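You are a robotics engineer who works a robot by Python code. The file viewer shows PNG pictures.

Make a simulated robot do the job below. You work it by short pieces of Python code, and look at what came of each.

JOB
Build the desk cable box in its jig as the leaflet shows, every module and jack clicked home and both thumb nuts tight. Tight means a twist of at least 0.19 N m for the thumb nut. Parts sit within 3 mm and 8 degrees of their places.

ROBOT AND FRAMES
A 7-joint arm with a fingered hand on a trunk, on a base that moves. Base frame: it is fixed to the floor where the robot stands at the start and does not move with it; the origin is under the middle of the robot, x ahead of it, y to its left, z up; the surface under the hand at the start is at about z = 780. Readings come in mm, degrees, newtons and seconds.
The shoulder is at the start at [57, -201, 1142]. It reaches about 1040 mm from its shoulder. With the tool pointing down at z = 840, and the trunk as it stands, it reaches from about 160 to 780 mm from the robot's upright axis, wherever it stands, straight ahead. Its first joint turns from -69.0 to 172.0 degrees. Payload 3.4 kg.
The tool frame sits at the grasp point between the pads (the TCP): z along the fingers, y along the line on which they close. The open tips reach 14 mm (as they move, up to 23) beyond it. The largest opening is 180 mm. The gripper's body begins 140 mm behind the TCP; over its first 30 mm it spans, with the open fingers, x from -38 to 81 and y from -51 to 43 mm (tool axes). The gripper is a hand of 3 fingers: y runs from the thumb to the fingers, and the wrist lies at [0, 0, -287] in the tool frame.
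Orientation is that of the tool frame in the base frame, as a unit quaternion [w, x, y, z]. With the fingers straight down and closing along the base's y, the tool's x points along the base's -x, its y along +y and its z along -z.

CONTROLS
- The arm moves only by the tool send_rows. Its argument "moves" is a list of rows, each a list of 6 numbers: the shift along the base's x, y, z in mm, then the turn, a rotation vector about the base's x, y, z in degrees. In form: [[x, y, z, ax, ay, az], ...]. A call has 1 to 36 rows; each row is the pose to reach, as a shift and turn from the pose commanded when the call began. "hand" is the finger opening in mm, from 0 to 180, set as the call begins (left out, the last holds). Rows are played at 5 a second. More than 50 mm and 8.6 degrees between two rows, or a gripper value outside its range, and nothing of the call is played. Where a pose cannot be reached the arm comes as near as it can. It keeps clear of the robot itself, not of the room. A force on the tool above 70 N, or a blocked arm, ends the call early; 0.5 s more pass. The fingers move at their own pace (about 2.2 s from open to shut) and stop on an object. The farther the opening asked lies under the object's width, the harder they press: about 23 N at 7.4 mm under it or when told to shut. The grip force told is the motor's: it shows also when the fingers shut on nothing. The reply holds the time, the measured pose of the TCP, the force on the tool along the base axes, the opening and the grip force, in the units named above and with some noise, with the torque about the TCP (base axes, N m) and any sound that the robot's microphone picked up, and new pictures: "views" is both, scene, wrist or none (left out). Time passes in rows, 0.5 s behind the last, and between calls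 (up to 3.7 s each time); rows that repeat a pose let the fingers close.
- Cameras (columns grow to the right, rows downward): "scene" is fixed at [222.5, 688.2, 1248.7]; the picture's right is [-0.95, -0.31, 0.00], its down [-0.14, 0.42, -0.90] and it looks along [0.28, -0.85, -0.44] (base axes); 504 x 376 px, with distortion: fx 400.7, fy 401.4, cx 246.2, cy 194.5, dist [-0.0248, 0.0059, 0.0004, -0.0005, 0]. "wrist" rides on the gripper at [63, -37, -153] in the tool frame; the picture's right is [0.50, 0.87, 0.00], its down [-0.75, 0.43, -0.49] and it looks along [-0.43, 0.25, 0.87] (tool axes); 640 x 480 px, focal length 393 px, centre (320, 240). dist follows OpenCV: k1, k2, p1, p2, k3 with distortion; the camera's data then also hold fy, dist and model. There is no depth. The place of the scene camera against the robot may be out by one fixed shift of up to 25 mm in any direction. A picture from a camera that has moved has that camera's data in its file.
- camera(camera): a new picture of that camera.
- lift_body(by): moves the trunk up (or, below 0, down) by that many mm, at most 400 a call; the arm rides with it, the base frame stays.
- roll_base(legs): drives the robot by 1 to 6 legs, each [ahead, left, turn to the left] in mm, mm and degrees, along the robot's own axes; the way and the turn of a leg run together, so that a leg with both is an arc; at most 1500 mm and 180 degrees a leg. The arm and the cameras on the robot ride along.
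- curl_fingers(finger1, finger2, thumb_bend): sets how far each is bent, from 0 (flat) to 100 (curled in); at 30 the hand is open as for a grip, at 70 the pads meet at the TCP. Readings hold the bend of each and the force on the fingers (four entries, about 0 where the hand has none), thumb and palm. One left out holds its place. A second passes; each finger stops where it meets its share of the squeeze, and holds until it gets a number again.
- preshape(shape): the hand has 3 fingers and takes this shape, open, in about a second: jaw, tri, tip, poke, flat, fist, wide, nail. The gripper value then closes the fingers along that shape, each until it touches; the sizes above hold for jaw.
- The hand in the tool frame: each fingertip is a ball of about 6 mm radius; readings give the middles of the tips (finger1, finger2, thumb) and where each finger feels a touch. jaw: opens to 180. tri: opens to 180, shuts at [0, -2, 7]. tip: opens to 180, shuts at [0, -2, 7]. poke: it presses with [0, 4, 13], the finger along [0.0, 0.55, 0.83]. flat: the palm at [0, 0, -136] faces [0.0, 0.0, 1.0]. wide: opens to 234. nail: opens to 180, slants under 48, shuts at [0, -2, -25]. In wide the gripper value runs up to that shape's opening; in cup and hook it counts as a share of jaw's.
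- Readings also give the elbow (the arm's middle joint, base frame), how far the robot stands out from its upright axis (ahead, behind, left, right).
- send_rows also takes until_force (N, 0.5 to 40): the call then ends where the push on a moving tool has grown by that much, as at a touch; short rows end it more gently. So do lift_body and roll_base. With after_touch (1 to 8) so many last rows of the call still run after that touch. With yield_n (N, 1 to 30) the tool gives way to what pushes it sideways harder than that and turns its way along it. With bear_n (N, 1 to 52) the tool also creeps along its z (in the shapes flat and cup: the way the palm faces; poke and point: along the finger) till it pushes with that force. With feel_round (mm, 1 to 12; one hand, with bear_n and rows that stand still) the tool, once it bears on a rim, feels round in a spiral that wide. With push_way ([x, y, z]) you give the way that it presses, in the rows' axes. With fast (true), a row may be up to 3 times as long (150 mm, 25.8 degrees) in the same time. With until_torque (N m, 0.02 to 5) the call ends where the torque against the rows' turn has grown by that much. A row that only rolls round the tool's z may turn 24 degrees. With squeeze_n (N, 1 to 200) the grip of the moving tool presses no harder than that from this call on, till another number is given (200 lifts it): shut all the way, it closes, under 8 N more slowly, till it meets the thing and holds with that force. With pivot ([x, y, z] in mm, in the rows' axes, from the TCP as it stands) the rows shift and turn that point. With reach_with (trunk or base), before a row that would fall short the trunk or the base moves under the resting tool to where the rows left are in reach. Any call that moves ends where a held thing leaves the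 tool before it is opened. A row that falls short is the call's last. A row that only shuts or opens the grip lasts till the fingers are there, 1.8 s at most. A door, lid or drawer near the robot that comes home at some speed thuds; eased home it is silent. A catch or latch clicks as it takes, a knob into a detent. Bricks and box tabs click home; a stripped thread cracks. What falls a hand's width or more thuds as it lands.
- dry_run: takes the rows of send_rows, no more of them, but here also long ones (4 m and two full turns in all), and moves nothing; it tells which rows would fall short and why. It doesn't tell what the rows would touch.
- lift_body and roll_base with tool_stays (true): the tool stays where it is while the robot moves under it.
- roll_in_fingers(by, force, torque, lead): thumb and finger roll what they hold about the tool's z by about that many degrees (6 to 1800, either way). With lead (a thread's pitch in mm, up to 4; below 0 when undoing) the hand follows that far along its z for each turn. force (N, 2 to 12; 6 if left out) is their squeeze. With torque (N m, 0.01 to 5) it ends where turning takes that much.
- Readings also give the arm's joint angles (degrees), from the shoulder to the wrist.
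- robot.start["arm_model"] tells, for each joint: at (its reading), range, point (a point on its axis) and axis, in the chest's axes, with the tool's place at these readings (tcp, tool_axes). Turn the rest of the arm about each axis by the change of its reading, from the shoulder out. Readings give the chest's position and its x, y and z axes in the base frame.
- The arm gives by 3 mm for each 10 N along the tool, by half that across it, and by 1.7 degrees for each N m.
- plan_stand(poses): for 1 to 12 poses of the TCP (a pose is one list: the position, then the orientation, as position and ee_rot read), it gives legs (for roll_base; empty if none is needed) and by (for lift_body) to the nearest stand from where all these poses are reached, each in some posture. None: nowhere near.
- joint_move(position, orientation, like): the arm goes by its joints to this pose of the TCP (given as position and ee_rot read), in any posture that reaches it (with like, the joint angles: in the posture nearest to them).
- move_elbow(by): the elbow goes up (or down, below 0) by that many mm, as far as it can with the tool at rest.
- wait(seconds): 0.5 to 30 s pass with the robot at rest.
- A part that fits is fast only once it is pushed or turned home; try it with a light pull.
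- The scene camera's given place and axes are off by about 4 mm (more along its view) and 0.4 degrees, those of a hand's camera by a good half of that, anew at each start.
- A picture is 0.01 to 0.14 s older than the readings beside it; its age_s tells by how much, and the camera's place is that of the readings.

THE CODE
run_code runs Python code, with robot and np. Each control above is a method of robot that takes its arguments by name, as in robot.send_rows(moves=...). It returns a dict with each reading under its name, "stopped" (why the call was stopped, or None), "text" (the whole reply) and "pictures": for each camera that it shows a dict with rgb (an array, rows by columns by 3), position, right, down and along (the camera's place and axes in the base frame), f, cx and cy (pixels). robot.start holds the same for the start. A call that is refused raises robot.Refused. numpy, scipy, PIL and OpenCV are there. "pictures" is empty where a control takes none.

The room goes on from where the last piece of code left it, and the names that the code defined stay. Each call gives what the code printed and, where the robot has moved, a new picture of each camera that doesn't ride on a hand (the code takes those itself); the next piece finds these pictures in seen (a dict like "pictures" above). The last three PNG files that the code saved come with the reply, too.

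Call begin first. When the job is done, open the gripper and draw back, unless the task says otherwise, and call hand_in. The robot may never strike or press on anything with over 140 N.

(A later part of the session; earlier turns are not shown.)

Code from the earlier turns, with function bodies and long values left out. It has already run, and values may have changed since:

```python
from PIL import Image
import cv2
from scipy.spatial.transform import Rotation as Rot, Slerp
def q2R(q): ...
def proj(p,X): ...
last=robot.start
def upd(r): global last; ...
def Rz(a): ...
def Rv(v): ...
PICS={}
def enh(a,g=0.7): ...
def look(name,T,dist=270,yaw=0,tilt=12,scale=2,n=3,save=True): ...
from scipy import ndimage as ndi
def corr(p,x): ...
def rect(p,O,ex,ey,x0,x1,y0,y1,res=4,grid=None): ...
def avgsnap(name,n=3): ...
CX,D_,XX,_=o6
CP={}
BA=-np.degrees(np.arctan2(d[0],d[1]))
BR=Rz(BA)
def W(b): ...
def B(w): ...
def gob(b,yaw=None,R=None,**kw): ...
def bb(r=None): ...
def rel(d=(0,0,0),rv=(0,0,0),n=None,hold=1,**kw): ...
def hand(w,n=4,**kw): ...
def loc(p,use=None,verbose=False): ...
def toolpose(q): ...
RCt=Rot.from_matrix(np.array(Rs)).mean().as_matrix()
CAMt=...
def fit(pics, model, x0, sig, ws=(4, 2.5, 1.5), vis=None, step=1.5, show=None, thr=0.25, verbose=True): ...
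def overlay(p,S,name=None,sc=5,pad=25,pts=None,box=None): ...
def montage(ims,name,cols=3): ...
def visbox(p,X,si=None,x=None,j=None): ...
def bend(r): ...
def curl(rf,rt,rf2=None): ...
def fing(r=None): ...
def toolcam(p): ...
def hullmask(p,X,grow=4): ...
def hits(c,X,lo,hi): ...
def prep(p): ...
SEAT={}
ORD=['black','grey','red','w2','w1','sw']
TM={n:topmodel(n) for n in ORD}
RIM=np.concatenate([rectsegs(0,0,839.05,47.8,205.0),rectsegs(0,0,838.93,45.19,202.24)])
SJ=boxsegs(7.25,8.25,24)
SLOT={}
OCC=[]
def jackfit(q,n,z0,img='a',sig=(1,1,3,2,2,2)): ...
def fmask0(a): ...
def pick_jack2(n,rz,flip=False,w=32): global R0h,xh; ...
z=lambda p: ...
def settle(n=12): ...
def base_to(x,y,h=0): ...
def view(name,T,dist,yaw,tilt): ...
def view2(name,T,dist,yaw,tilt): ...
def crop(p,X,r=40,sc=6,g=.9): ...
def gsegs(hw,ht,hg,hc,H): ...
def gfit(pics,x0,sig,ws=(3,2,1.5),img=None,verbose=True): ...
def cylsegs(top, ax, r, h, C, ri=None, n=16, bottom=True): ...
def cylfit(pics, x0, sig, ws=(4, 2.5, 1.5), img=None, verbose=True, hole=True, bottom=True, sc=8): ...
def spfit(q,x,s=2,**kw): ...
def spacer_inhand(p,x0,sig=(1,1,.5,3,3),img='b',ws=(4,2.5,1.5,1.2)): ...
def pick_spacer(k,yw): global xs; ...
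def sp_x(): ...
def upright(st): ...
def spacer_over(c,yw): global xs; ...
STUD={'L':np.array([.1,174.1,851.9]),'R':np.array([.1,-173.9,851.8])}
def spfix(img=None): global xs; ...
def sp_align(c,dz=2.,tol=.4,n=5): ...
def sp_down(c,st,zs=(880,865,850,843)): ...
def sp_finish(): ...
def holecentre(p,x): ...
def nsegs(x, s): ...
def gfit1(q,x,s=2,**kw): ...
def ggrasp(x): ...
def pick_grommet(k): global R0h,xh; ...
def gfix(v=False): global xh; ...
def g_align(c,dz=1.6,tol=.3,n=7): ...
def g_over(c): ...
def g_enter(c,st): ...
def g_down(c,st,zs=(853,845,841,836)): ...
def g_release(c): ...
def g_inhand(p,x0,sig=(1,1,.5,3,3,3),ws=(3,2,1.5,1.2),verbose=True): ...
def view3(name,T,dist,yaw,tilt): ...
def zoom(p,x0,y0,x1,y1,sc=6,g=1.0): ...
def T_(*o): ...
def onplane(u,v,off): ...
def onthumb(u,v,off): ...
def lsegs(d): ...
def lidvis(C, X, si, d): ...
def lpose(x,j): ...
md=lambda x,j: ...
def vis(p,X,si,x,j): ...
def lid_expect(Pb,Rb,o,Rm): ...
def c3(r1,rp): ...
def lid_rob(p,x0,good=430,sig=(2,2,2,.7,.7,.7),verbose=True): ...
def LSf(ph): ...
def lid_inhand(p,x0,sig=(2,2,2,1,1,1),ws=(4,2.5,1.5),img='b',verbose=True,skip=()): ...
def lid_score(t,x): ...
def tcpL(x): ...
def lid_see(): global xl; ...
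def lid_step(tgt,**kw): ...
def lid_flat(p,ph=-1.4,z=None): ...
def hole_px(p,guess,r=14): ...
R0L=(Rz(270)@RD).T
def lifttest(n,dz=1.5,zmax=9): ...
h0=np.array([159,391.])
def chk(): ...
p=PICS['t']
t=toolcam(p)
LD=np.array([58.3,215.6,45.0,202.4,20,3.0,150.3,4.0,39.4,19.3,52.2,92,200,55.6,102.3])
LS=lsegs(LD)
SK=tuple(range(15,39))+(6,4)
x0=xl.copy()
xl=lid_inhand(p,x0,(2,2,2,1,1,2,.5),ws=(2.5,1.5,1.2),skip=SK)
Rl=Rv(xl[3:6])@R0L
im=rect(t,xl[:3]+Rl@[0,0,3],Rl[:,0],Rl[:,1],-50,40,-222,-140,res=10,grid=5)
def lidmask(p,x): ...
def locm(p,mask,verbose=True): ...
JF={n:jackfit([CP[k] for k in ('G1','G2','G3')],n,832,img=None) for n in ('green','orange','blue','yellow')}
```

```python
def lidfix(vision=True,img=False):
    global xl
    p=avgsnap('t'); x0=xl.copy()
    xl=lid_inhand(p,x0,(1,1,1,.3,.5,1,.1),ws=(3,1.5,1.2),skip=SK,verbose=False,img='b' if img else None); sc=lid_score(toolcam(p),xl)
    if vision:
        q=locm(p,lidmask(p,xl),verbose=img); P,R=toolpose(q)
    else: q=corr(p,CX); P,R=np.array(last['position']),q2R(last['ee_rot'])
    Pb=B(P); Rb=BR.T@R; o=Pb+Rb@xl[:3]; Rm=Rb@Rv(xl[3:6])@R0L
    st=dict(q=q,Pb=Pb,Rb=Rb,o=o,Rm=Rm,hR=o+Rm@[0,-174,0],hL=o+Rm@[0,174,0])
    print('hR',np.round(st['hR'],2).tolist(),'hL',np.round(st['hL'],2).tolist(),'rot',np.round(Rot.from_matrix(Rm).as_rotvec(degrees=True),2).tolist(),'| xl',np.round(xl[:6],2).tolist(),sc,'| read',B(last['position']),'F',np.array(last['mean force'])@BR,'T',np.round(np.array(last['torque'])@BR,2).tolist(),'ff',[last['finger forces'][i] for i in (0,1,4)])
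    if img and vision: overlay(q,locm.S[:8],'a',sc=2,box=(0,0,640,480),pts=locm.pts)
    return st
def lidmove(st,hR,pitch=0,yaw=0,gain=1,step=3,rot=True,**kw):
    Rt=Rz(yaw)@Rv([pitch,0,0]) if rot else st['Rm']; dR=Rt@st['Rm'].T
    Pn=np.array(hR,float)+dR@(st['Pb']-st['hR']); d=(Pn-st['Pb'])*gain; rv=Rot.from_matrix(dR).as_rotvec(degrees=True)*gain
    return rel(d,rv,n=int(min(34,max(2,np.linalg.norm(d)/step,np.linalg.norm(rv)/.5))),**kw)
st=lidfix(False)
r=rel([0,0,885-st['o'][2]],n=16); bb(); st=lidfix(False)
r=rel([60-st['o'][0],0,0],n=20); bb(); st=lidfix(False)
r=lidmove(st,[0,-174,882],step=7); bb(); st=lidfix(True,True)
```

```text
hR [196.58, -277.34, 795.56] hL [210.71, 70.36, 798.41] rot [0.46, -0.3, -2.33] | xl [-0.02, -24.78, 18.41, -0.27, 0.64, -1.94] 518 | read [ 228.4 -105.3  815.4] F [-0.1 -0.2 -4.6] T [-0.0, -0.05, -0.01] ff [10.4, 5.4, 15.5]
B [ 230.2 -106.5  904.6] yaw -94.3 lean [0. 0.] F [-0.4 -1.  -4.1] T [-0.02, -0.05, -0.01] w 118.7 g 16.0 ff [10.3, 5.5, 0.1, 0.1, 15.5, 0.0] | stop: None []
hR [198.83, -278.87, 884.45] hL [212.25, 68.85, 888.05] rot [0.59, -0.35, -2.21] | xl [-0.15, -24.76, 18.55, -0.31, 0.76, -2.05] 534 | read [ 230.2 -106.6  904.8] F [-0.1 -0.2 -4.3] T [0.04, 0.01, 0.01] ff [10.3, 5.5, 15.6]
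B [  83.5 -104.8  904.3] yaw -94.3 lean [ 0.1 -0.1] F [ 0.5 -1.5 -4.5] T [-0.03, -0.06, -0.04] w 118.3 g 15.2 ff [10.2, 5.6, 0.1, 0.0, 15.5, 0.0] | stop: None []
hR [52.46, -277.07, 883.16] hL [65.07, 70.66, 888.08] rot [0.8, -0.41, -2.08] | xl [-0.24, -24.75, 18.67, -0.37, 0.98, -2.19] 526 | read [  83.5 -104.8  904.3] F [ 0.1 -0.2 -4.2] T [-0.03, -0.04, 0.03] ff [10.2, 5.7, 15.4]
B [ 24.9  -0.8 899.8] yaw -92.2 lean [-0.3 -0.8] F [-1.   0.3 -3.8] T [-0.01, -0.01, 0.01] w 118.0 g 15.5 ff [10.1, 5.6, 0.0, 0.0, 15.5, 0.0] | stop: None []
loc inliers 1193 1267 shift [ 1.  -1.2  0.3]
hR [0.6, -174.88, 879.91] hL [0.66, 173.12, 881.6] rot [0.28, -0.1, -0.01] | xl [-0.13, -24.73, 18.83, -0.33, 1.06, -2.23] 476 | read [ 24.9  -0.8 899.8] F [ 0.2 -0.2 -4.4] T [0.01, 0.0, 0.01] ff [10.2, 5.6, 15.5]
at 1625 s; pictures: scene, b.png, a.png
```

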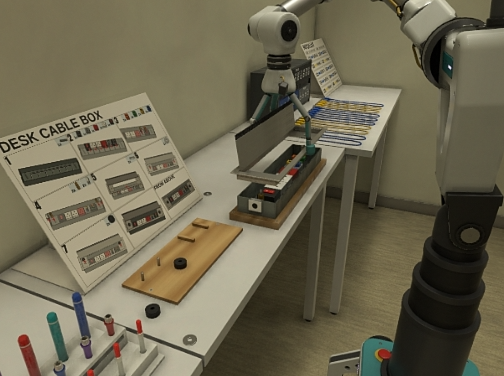

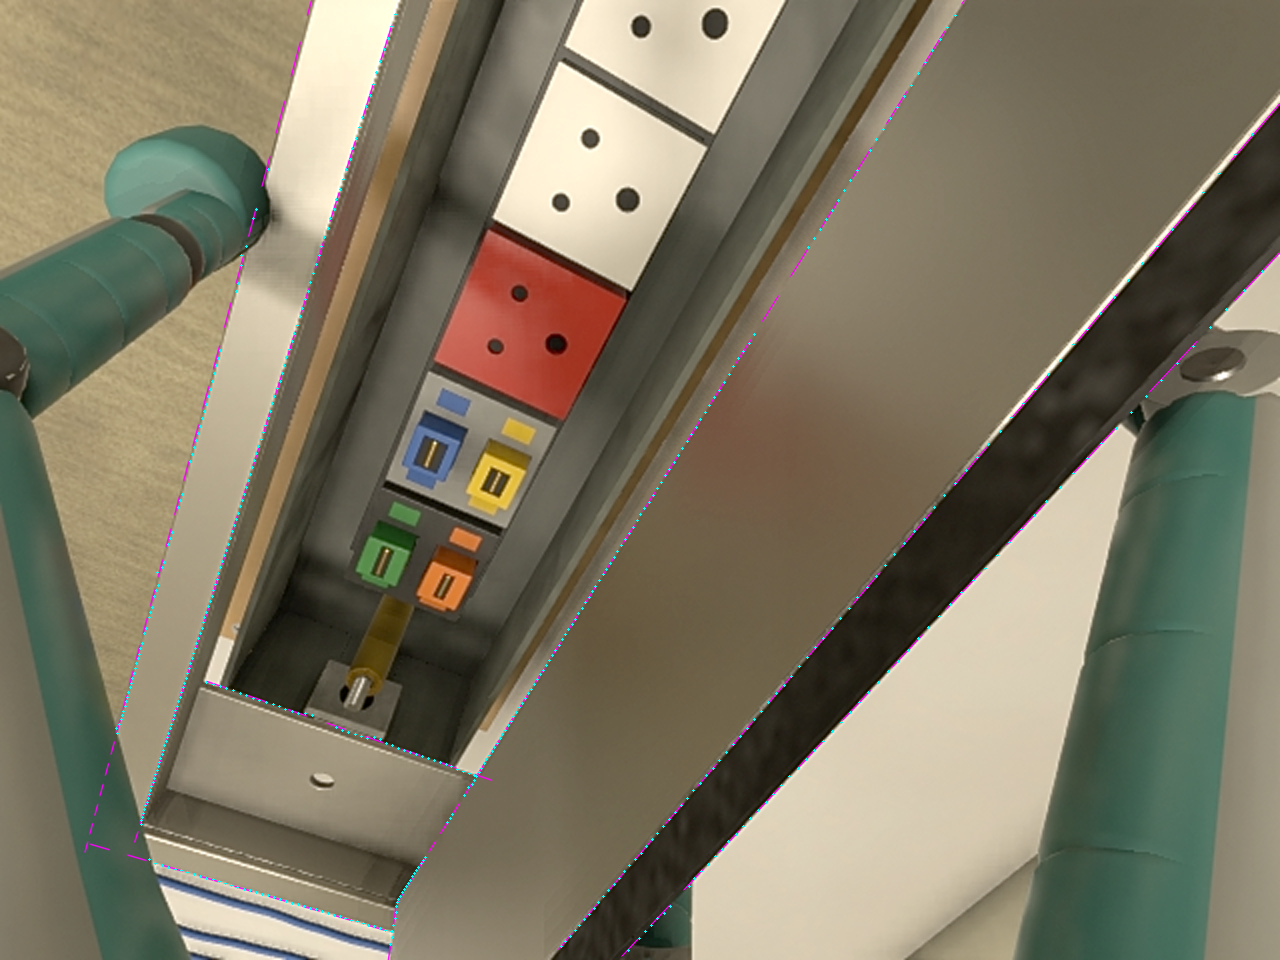

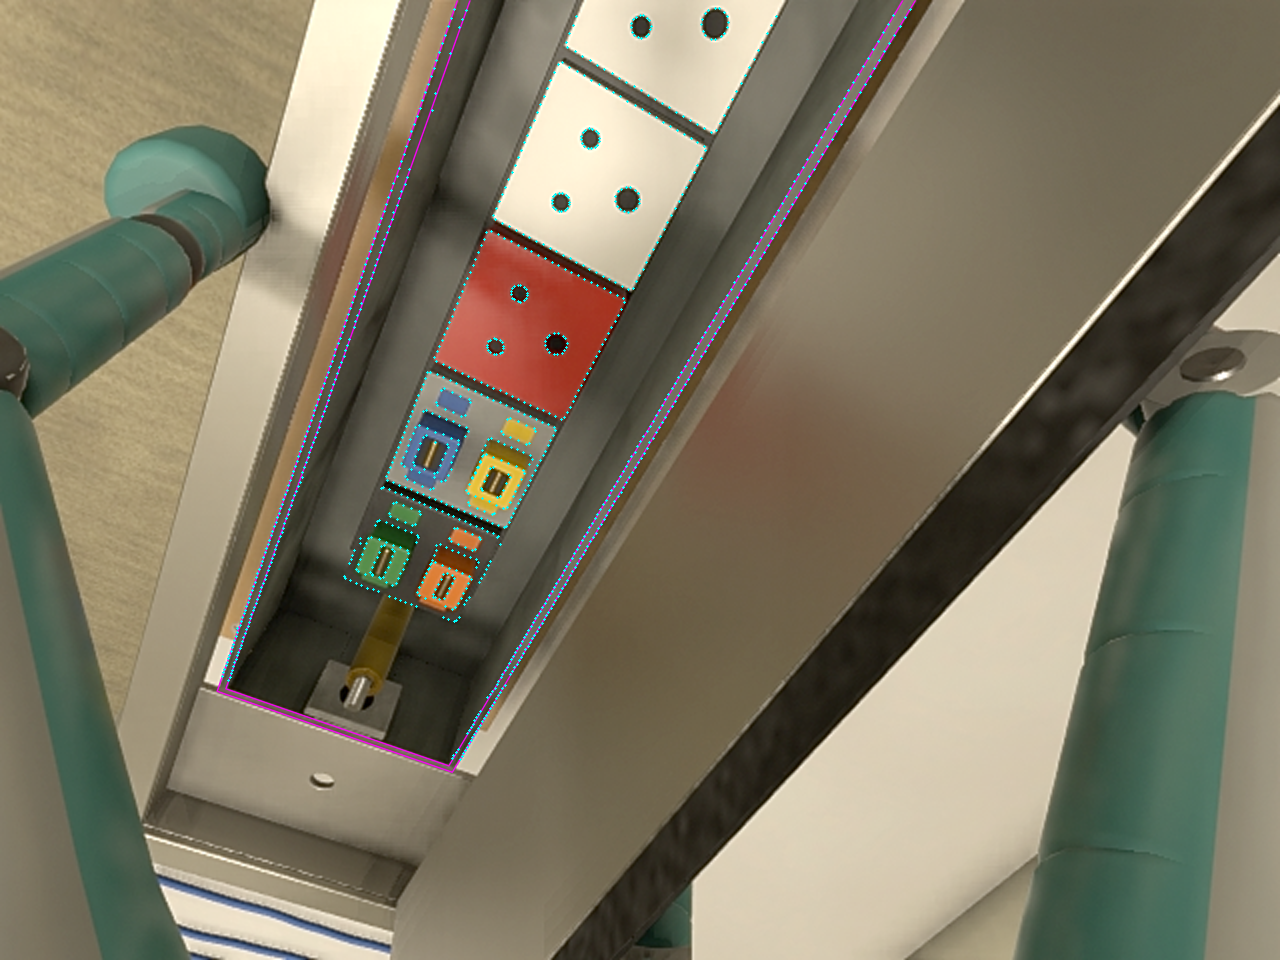

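```python
r=lidmove(st,[0.1,-173.9,864],.6); st=lidfix()
def lid_align(st,z,pitch=.6,n=6,tol=.5):
    for i in range(n):
        eR=np.r_[STUD['R'][:2],z]-st['hR']; eL=STUD['L'][:2]-st['hL'][:2]; dp=st['hL'][2]-st['hR'][2]-348*np.radians(pitch)
        if abs(eR[:2]).max()<tol and abs(eL).max()<tol*1.5 and abs(eR[2])<1 and abs(dp)<2: break
        rot=abs(eL[0]-eR[0])>.6 or abs(dp)>2
        r=lidmove(st,np.r_[STUD['R'][:2],z],pitch,gain=1 if abs(eR).max()>1.2 else .7,rot=rot); st=lidfix()
    return st
st=lid_align(st,855.5); st=lidfix(True,True)
```

```text
hR [-0.35, -174.54, 865.93] hL [-0.35, 173.46, 867.55] rot [0.27, -0.29, -0.0] | xl [-0.22, -24.69, 18.89, -0.53, 1.03, -2.24] 427 | read [ 23.9  -1.9 885.3] F [ 0.7  0.1 -4.5] T [0.04, -0.01, 0.01] ff [10.1, 5.6, 15.5]
hR [-0.17, -174.84, 854.24] hL [-0.35, 173.12, 859.55] rot [0.87, 0.08, 0.03] | xl [-0.37, -24.74, 18.99, -0.37, 1.11, -2.26] 504 | read [ 24.   -0.7 876.1] F [ 0.6  0.2 -4.2] T [0.0, -0.01, 0.02] ff [10.2, 5.6, 15.5]
hR [0.56, -173.59, 855.85] hL [0.2, 174.37, 861.19] rot [0.88, 0.1, 0.06] | xl [-0.57, -24.8, 19.16, -0.34, 1.11, -2.28] 487 | read [ 24.6   1.6 878.2] F [ 0.2 -0.1 -4.5] T [0.01, -0.03, 0.03] ff [10.2, 5.6, 15.5]
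loc inliers 881 986 shift [-0.4  0.1 -1. ]
hR [0.51, -173.55, 855.87] hL [0.21, 174.41, 861.13] rot [0.87, 0.07, 0.05] | xl [-0.54, -24.79, 19.14, -0.37, 1.11, -2.28] 487 | read [ 24.4   1.7 878.2] F [ 0.   0.1 -4.7] T [-0.02, -0.01, 0.0] ff [10.2, 5.6, 15.5]
at 1631 s; pictures: scene, b.png, a.png
```

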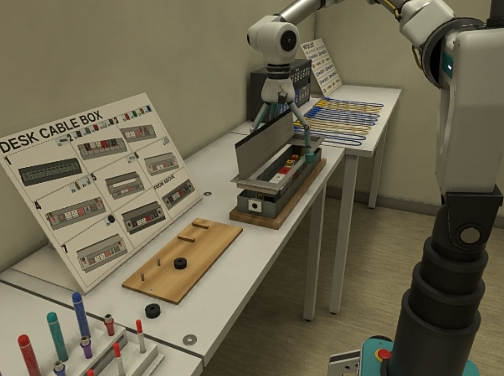

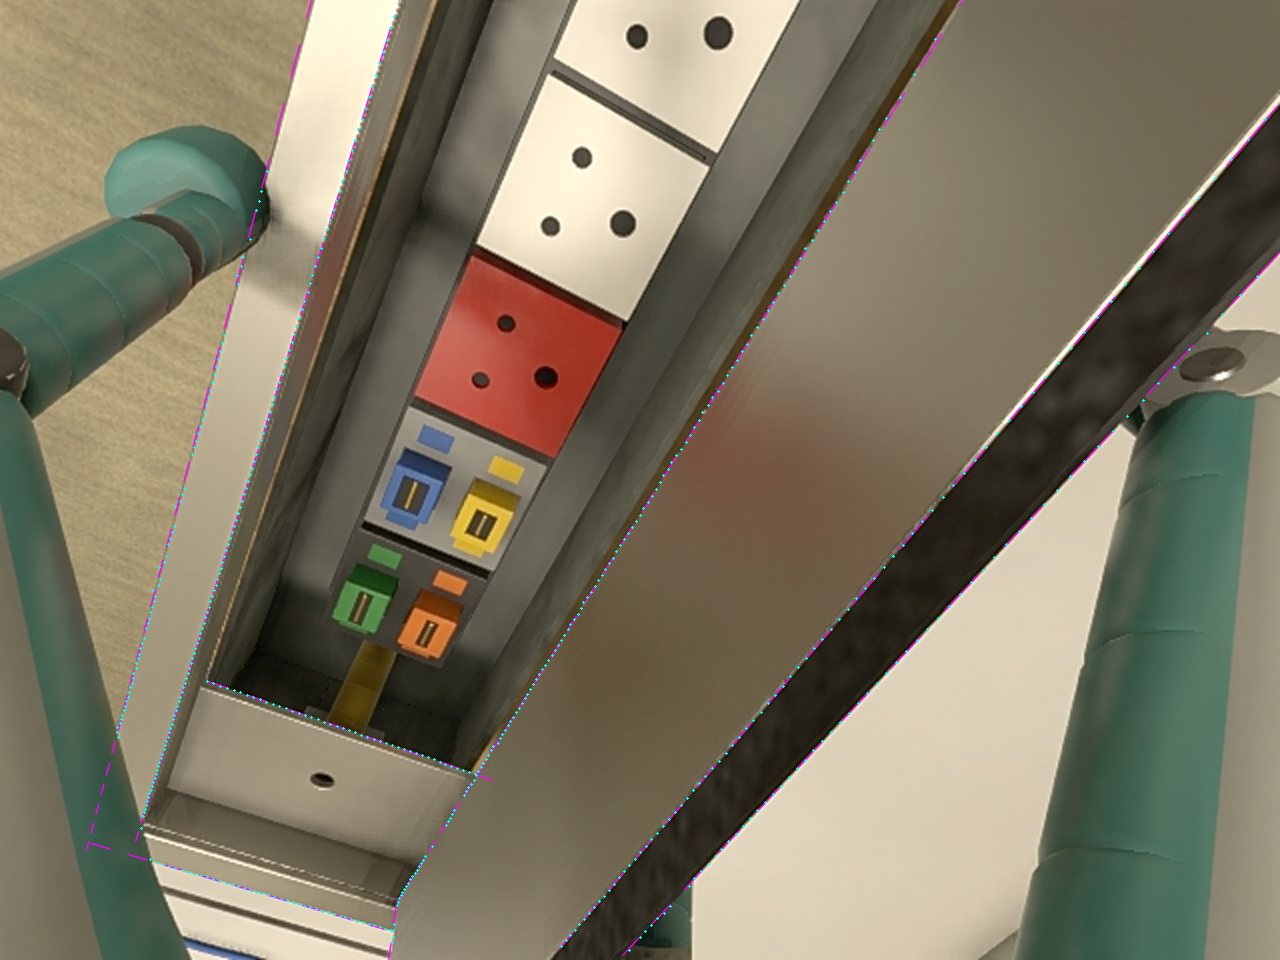

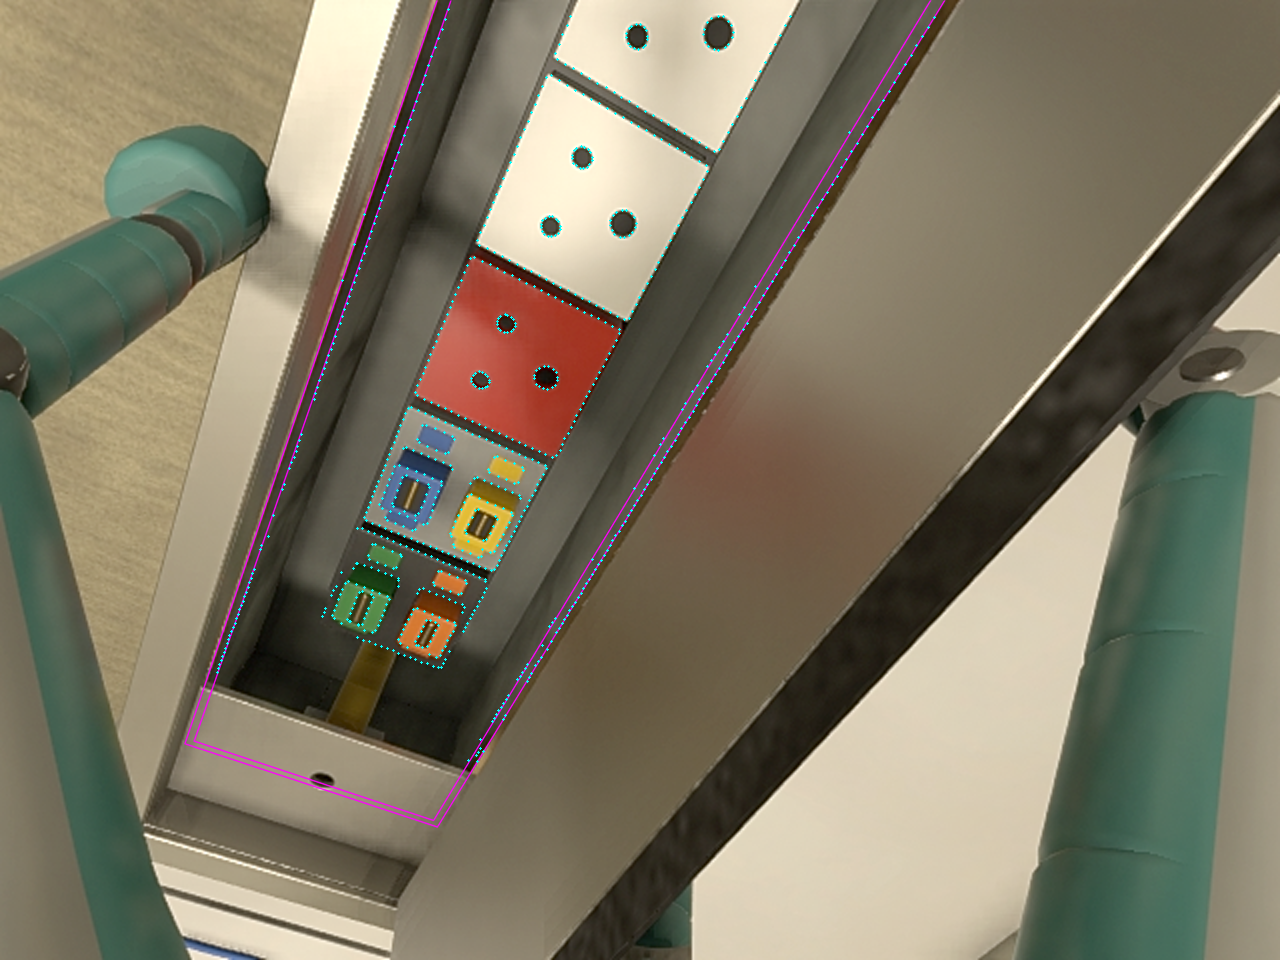

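```python
ims=[]
def lid_down(st,n,zend,dz=2):
    for i in range(n):
        e=(STUD['R'][:2]-st['hR'][:2]+STUD['L'][:2]-st['hL'][:2])/2
        r=rel([e[0]*.6,e[1]*.6,-dz],n=3); st=lidfix(); ims.append(zoom(PICS['t'],135,370,190,410,7))
        T=np.array(last['torque'])@BR; F=np.array(last['mean force'])@BR
        if abs(T[0])>.1 or F[2]>-3 or st['hR'][2]<zend: break
    montage(ims[-8:],'a',4); return st
st=lid_down(st,6,847.5)
```

```text
hR [-0.07, -172.93, 854.25] hL [-0.29, 175.03, 859.37] rot [0.84, 0.01, 0.04] | xl [-0.39, -24.74, 19.0, -0.39, 1.12, -2.27] 498 | read [ 25.5   1.8 876.5] F [ 0.3  0.1 -4.6] T [0.02, -0.05, 0.03] ff [10.1, 5.6, 15.6]
hR [0.05, -173.78, 851.52] hL [-0.14, 174.18, 856.84] rot [0.88, 0.09, 0.03] | xl [-0.3, -24.74, 18.98, -0.36, 1.12, -2.28] 494 | read [ 24.9  -0.3 873.3] F [ 0.3 -0.2 -4.5] T [-0.02, -0.03, 0.02] ff [10.1, 5.5, 15.6]
hR [0.27, -173.54, 849.16] hL [0.03, 174.42, 854.45] rot [0.87, -0.0, 0.04] | xl [-0.3, -24.74, 18.95, -0.35, 1.13, -2.28] 502 | read [ 24.7   0.3 870.2] F [ 0.   0.3 -3.8] T [-0.01, -0.0, -0.01] ff [10.1, 5.7, 15.5]
hR [0.28, -173.95, 847.56] hL [0.04, 174.01, 853.09] rot [0.91, 0.14, 0.04] | xl [-0.27, -24.73, 18.93, -0.35, 1.14, -2.28] 504 | read [ 25.3   0.1 871. ] F [-0.1  0.4 -4.1] T [0.01, 0.0, 0.02] ff [10.1, 5.6, 15.5]
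hR [0.65, -173.02, 845.79] hL [0.46, 174.95, 850.87] rot [0.84, 0.03, 0.03] | xl [-0.28, -24.73, 18.95, -0.35, 1.15, -2.28] 506 | read [ 24.8   0.  868.1] F [ 0.5  0.1 -4.5] T [-0.02, -0.0, 0.02] ff [10.1, 5.6, 15.4]
at 1638 s; pictures: scene, a.png
```

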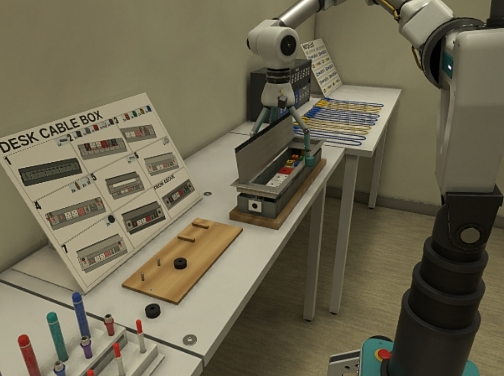

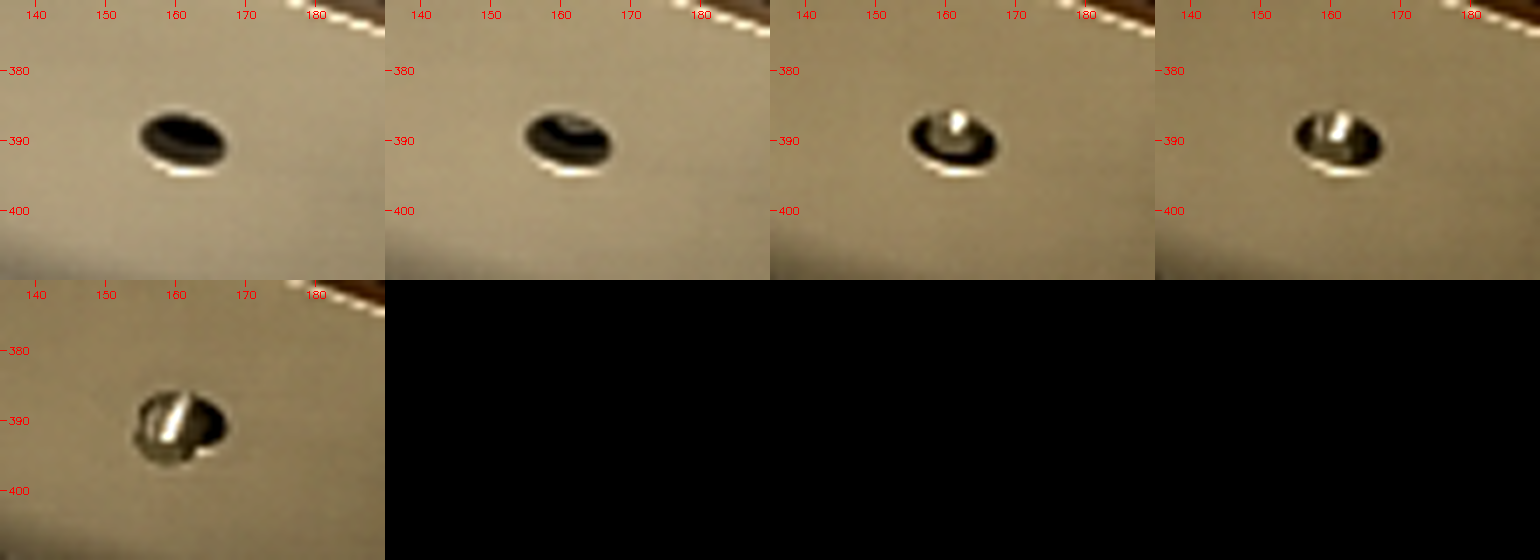

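```python
ims=[]
r=lidmove(st,[.2,-173.9,844.8],.35,step=1); st=lidfix()
T=np.array(last['torque'])@BR
if abs(T[0])<.1:
    st=lid_down(st,6,838.5,1.8)
bb(); fing()
```

```text
hR [-0.33, -173.76, 845.21] hL [-0.61, 174.23, 846.94] rot [0.28, 0.37, 0.05] | xl [-0.3, -24.74, 18.97, -0.37, 1.15, -2.29] 496 | read [ 24.6   0.5 865.7] F [ 0.2 -0.5 -4.4] T [-0.01, -0.02, 0.0] ff [10.1, 5.6, 15.4]
hR [0.1, -174.38, 843.03] hL [-0.07, 173.62, 844.58] rot [0.25, 0.36, 0.03] | xl [-0.17, -24.74, 18.95, -0.38, 1.15, -2.3] 502 | read [ 24.5  -0.8 861.9] F [ 0.1  0.5 -4.2] T [0.01, -0.02, -0.01] ff [10.2, 5.6, 15.3]
hR [0.26, -174.36, 841.28] hL [0.03, 173.64, 842.87] rot [0.26, 0.41, 0.04] | xl [-0.04, -24.76, 18.96, -0.31, 1.19, -2.33] 499 | read [ 24.4  -0.3 862.2] F [-0.2 -0.2 -4.3] T [0.01, 0.0, -0.01] ff [10.2, 5.7, 15.5]
hR [0.78, -173.67, 840.05] hL [0.28, 174.33, 840.94] rot [0.15, 0.47, 0.08] | xl [-0.17, -24.75, 18.91, -0.31, 1.06, -2.35] 494 | read [ 25.6  -0.9 860.6] F [ 0.1  0.1 -4.5] T [-0.0, -0.05, 0.03] ff [10.1, 5.6, 15.6]
hR [0.87, -173.75, 839.72] hL [0.6, 174.25, 840.0] rot [0.05, 0.03, 0.04] | xl [0.03, -24.66, 18.53, -0.61, 0.98, -2.35] 491 | read [ 24.7  -0.4 857.9] F [ 0.1  0.3 -2.4] T [-0.04, -0.1, -0.01] ff [9.9, 5.5, 15.2]
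B [ 24.7  -0.4 857.9] yaw -92.2 lean [-0.7 -0.9] F [-0.1  0.8 -2.2] T [-0.04, -0.1, -0.01] w 118.0 g 15.1 ff [9.9, 5.5, 0.1, 0.1, 15.2, 0.1] | stop: None []
  tips [[51.8, 35.2, 8.6], [-47.3, 39.4, 6.6], [-0.1, -87.6, 7.2]] touch [[54.6, 31.7, 1.9], [-49.1, 35.8, 3.9], [-0.7, -84.1, 1.7]] ff [9.9, 5.5, 0.1, 0.1, 15.2, 0.1] g 15.1
at 1646 s; pictures: scene, a.png
```

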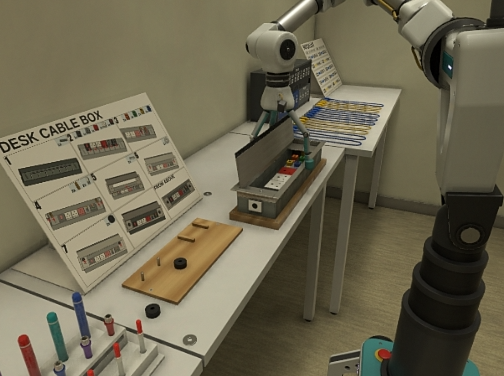

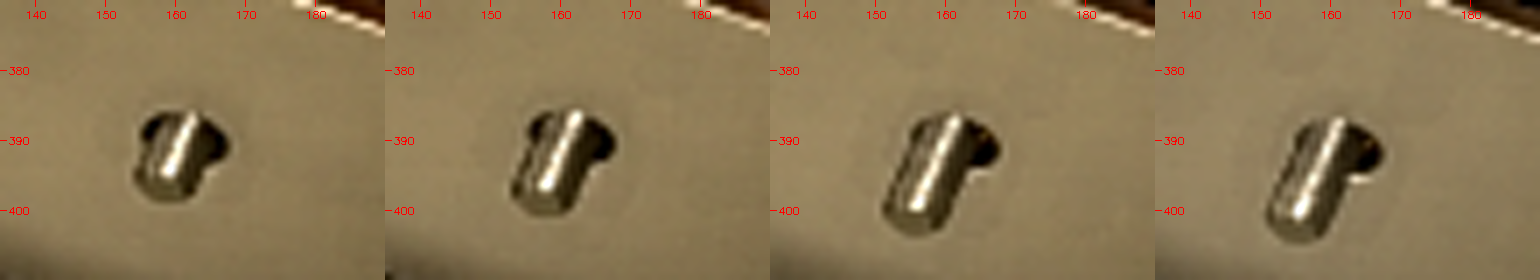

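```python
for i in range(3):
    r=rel([-.3,0,-1],n=2); st=lidfix()
    if last['mean force'][2]>-.8: break
r=curl(70,90); bb(); fing()
r=curl(80,95); bb(); fing()
r=upd(robot.curl_fingers(finger1=bend(92),finger2=bend(92),thumb_bend=27)); bb(); fing()
st=lidfix(True,True)
```

```text
hR [0.68, -173.84, 839.54] hL [0.19, 174.16, 839.83] rot [0.05, -0.07, 0.08] | xl [-0.32, -24.5, 18.21, -0.75, 0.99, -2.37] 485 | read [ 24.3  -0.2 857.4] F [ 1.2 -0.7 -0.9] T [-0.05, -0.09, 0.01] ff [10.0, 5.6, 14.7]
hR [0.46, -174.05, 839.43] hL [-1.25, 173.94, 839.88] rot [0.07, -0.11, 0.28] | xl [0.09, -24.33, 17.7, -1.01, 1.05, -2.6] 489 | read [ 23.6  -1.1 856.1] F [1.6 0.4 1.7] T [-0.04, 0.08, -0.06] ff [9.6, 5.7, 14.0]
B [ 24.4   0.2 855.9] yaw -91.9 lean [-0.7 -0.9] F [4.3 1.3 0.1] T [0.04, 0.02, 0.36] w 128.3 g 2.7 ff [0.0, 5.2, 0.0, 0.0, 0.7, 0.0] | stop: None []
  tips [[62.5, 36.0, 8.3], [-62.2, 37.9, 7.5], [0.0, -92.7, 7.5]] touch [None, [-64.0, 33.9, 0.8], [0.5, -86.4, -1.4]] ff [0.0, 5.2, 0.0, 0.0, 0.7, 0.0] g 2.7
B [ 24.8  -0.5 855.2] yaw -92.1 lean [-0.9 -0.9] F [-0.4 -0.   0.2] T [0.0, 0.0, 0.01] w 138.6 g 0.4 ff [0.1, 0.4, 0.0, 0.0, 0.1, 0.1] | stop: None []
  tips [[70.5, 40.1, 8.1], [-68.8, 40.5, 6.6], [-0.1, -96.5, 7.0]] touch [None, [-69.8, 35.2, 1.5], None] ff [0.1, 0.4, 0.0, 0.0, 0.1, 0.1] g 0.4
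B [ 24.8  -0.4 855.1] yaw -92.1 lean [-0.9 -0.9] F [ 1.2 -0.2 -0.1] T [0.02, 0.03, 0.02] w 153.8 g 0.2 ff [0.1, 0.2, 0.0, 0.0, 0.1, 0.0] | stop: None []
  tips [[82.0, 47.1, 7.8], [-81.5, 48.5, 7.0], [0.1, -100.8, 5.8]] touch [None, [-61.9, 28.1, -85.6], None] ff [0.1, 0.2, 0.0, 0.0, 0.1, 0.0] g 0.2
loc inliers 654 753 shift [-0.5 -0.3 -2.1]
hR [0.39, -172.3, 837.37] hL [-1.99, 175.68, 840.92] rot [0.59, -0.46, 0.39] | xl [1.31, -25.48, 16.4, -1.29, 1.48, -2.5] 259 | read [ 24.9  -0.4 855.2] F [ 0.2 -0.2  0.1] T [-0.0, 0.03, 0.03] ff [0.0, 0.2, 0.0]
at 1653 s; pictures: scene, b.png, a.png
```

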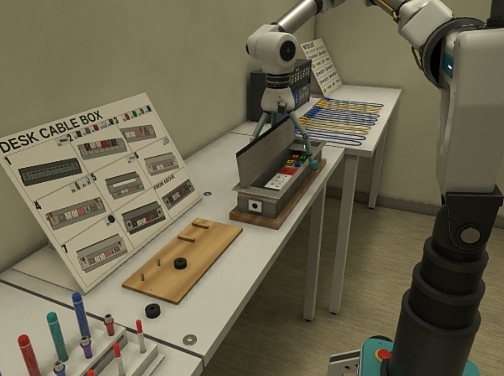

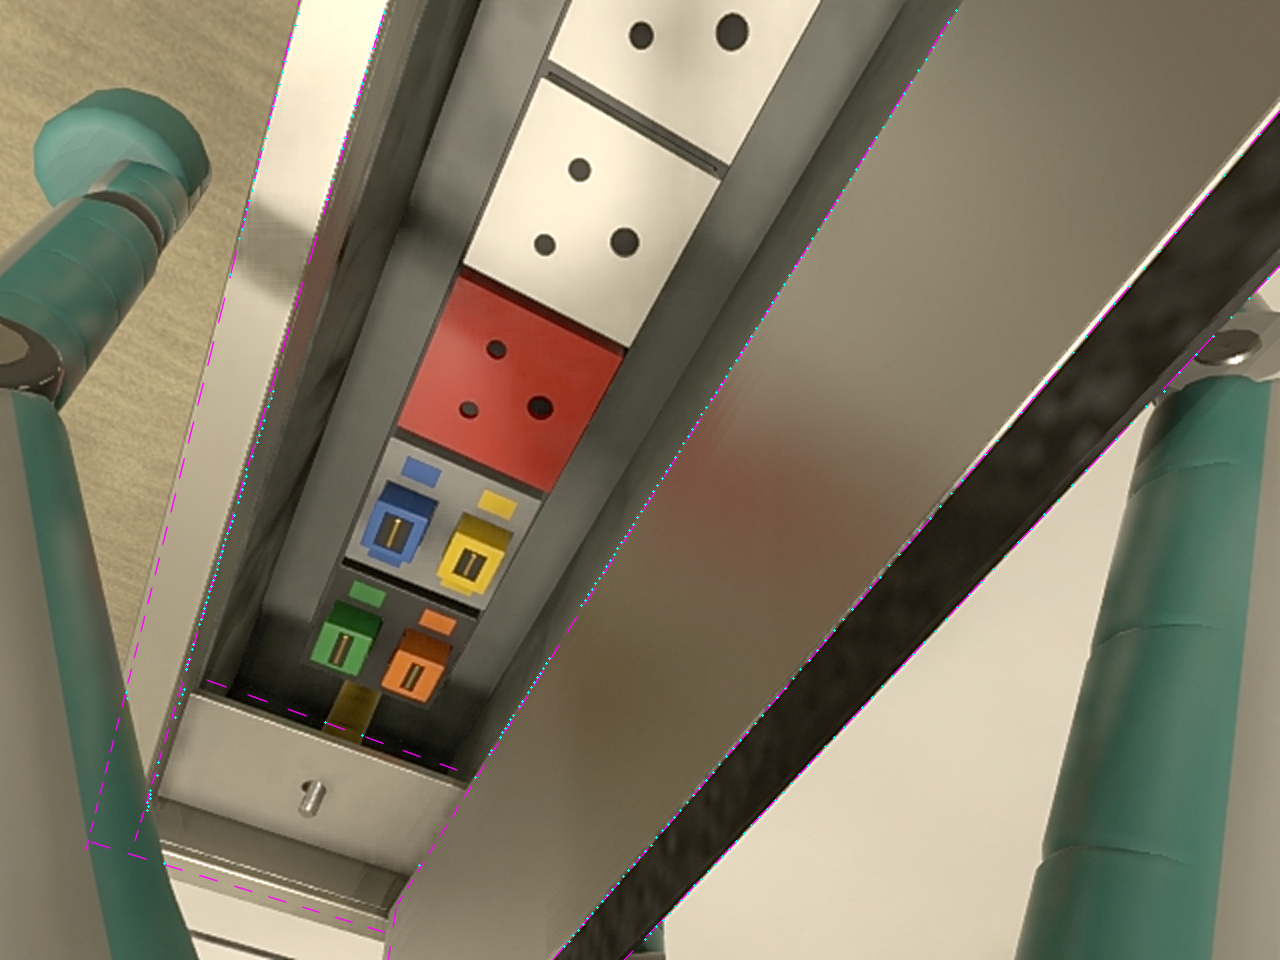

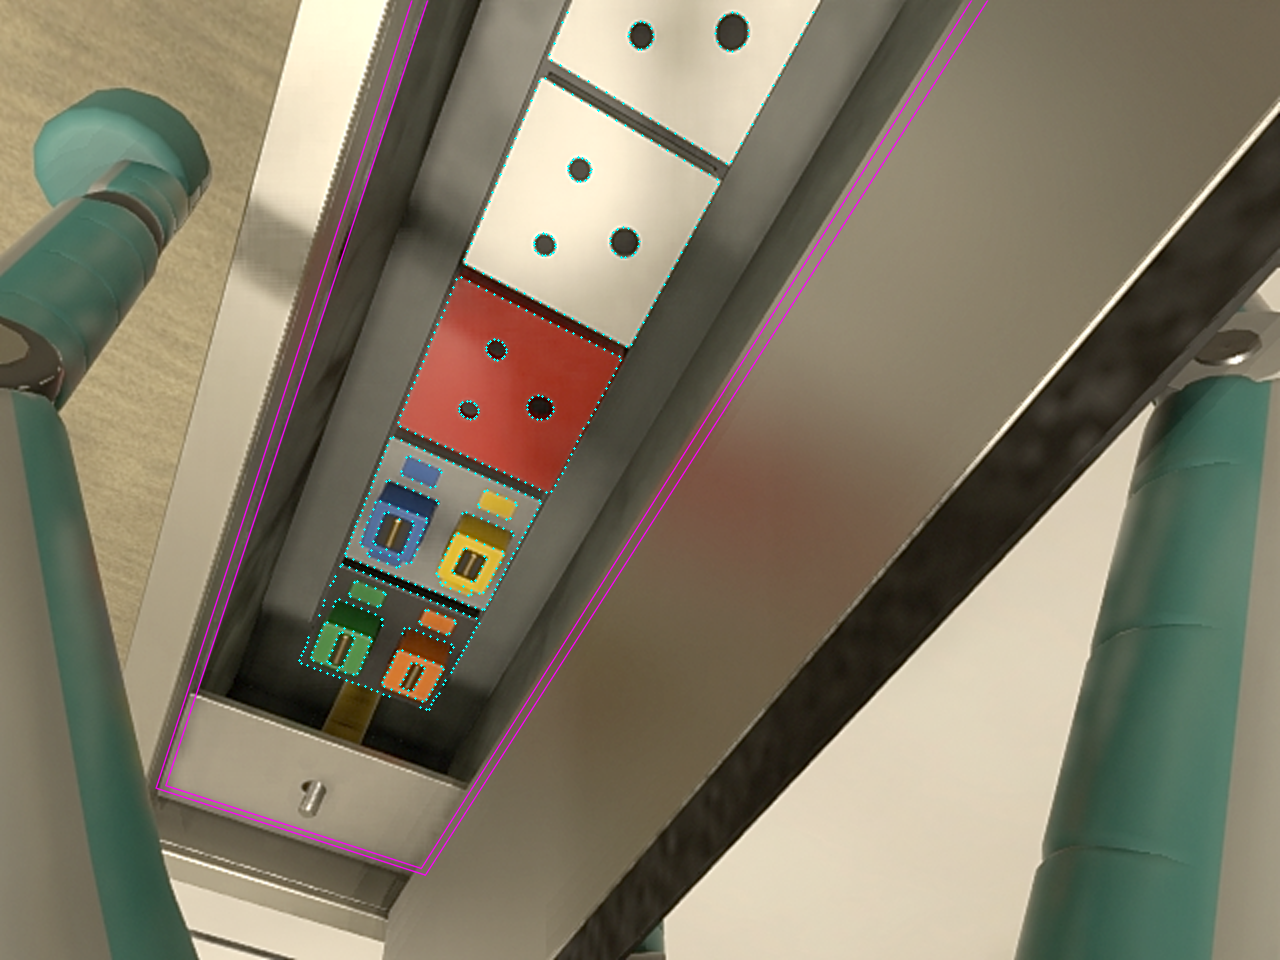

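```python
r=rel([4,0,0],n=3); r=rel([0,0,40],n=10,until_force=3); bb(); r=rel([0,0,90],n=9,until_force=4); bb()
gob([10,0,1010],200); gob([10,-50,1010],120); hand(150,4)
def view4(name,T,dist,yaw,tilt):
    p=look(name,W(T),dist,BA+yaw,tilt,save=False)
    if p is None: return None
    q=loc(p,verbose=True); q['state']=p['state']; CP[name]=q; return q
view4('J1',[0,-140,845],330,75,22)
view4('J2',[0,-150,845],330,0,28)
view4('J3',[0,150,845],330,45,28)
montage([cv2.resize(enh(CP[n]['rgb'],.8),None,fx=1.5,fy=1.5) for n in ('J1','J2','J3') if n in CP],'a',2)
```

```text
B [ 27.    0.5 896.3] yaw -92.2 lean [-0.9 -0.9] F [-0.2  0.3 -0.3] T [0.01, -0.02, -0.01] w 153.8 g 0.2 ff [0.0, 0.0, 0.1, 0.0, 0.0, 0.1] | stop: None []
B [ 28.5  -1.  985. ] yaw -92.2 lean [-0.9 -0.9] F [ 0.2 -0.4 -0.5] T [-0.03, -0.01, -0.01] w 153.8 g 0.1 ff [0.0, 0.0, 0.0, 0.0, 0.0, 0.0] | stop: None []
J1 tcp [ 419.  -498.6  988. ] tipmin 970.0
J2 tcp [ 327.  -472.7  980.3] tipmin 971.0
loc ['s1'] [ 0.4 -0.5  0.1] res 0.01
J3 tcp [ 412.9 -221.7  980.3] tipmin 971.0
at 1677 s; pictures: scene, a.png
```

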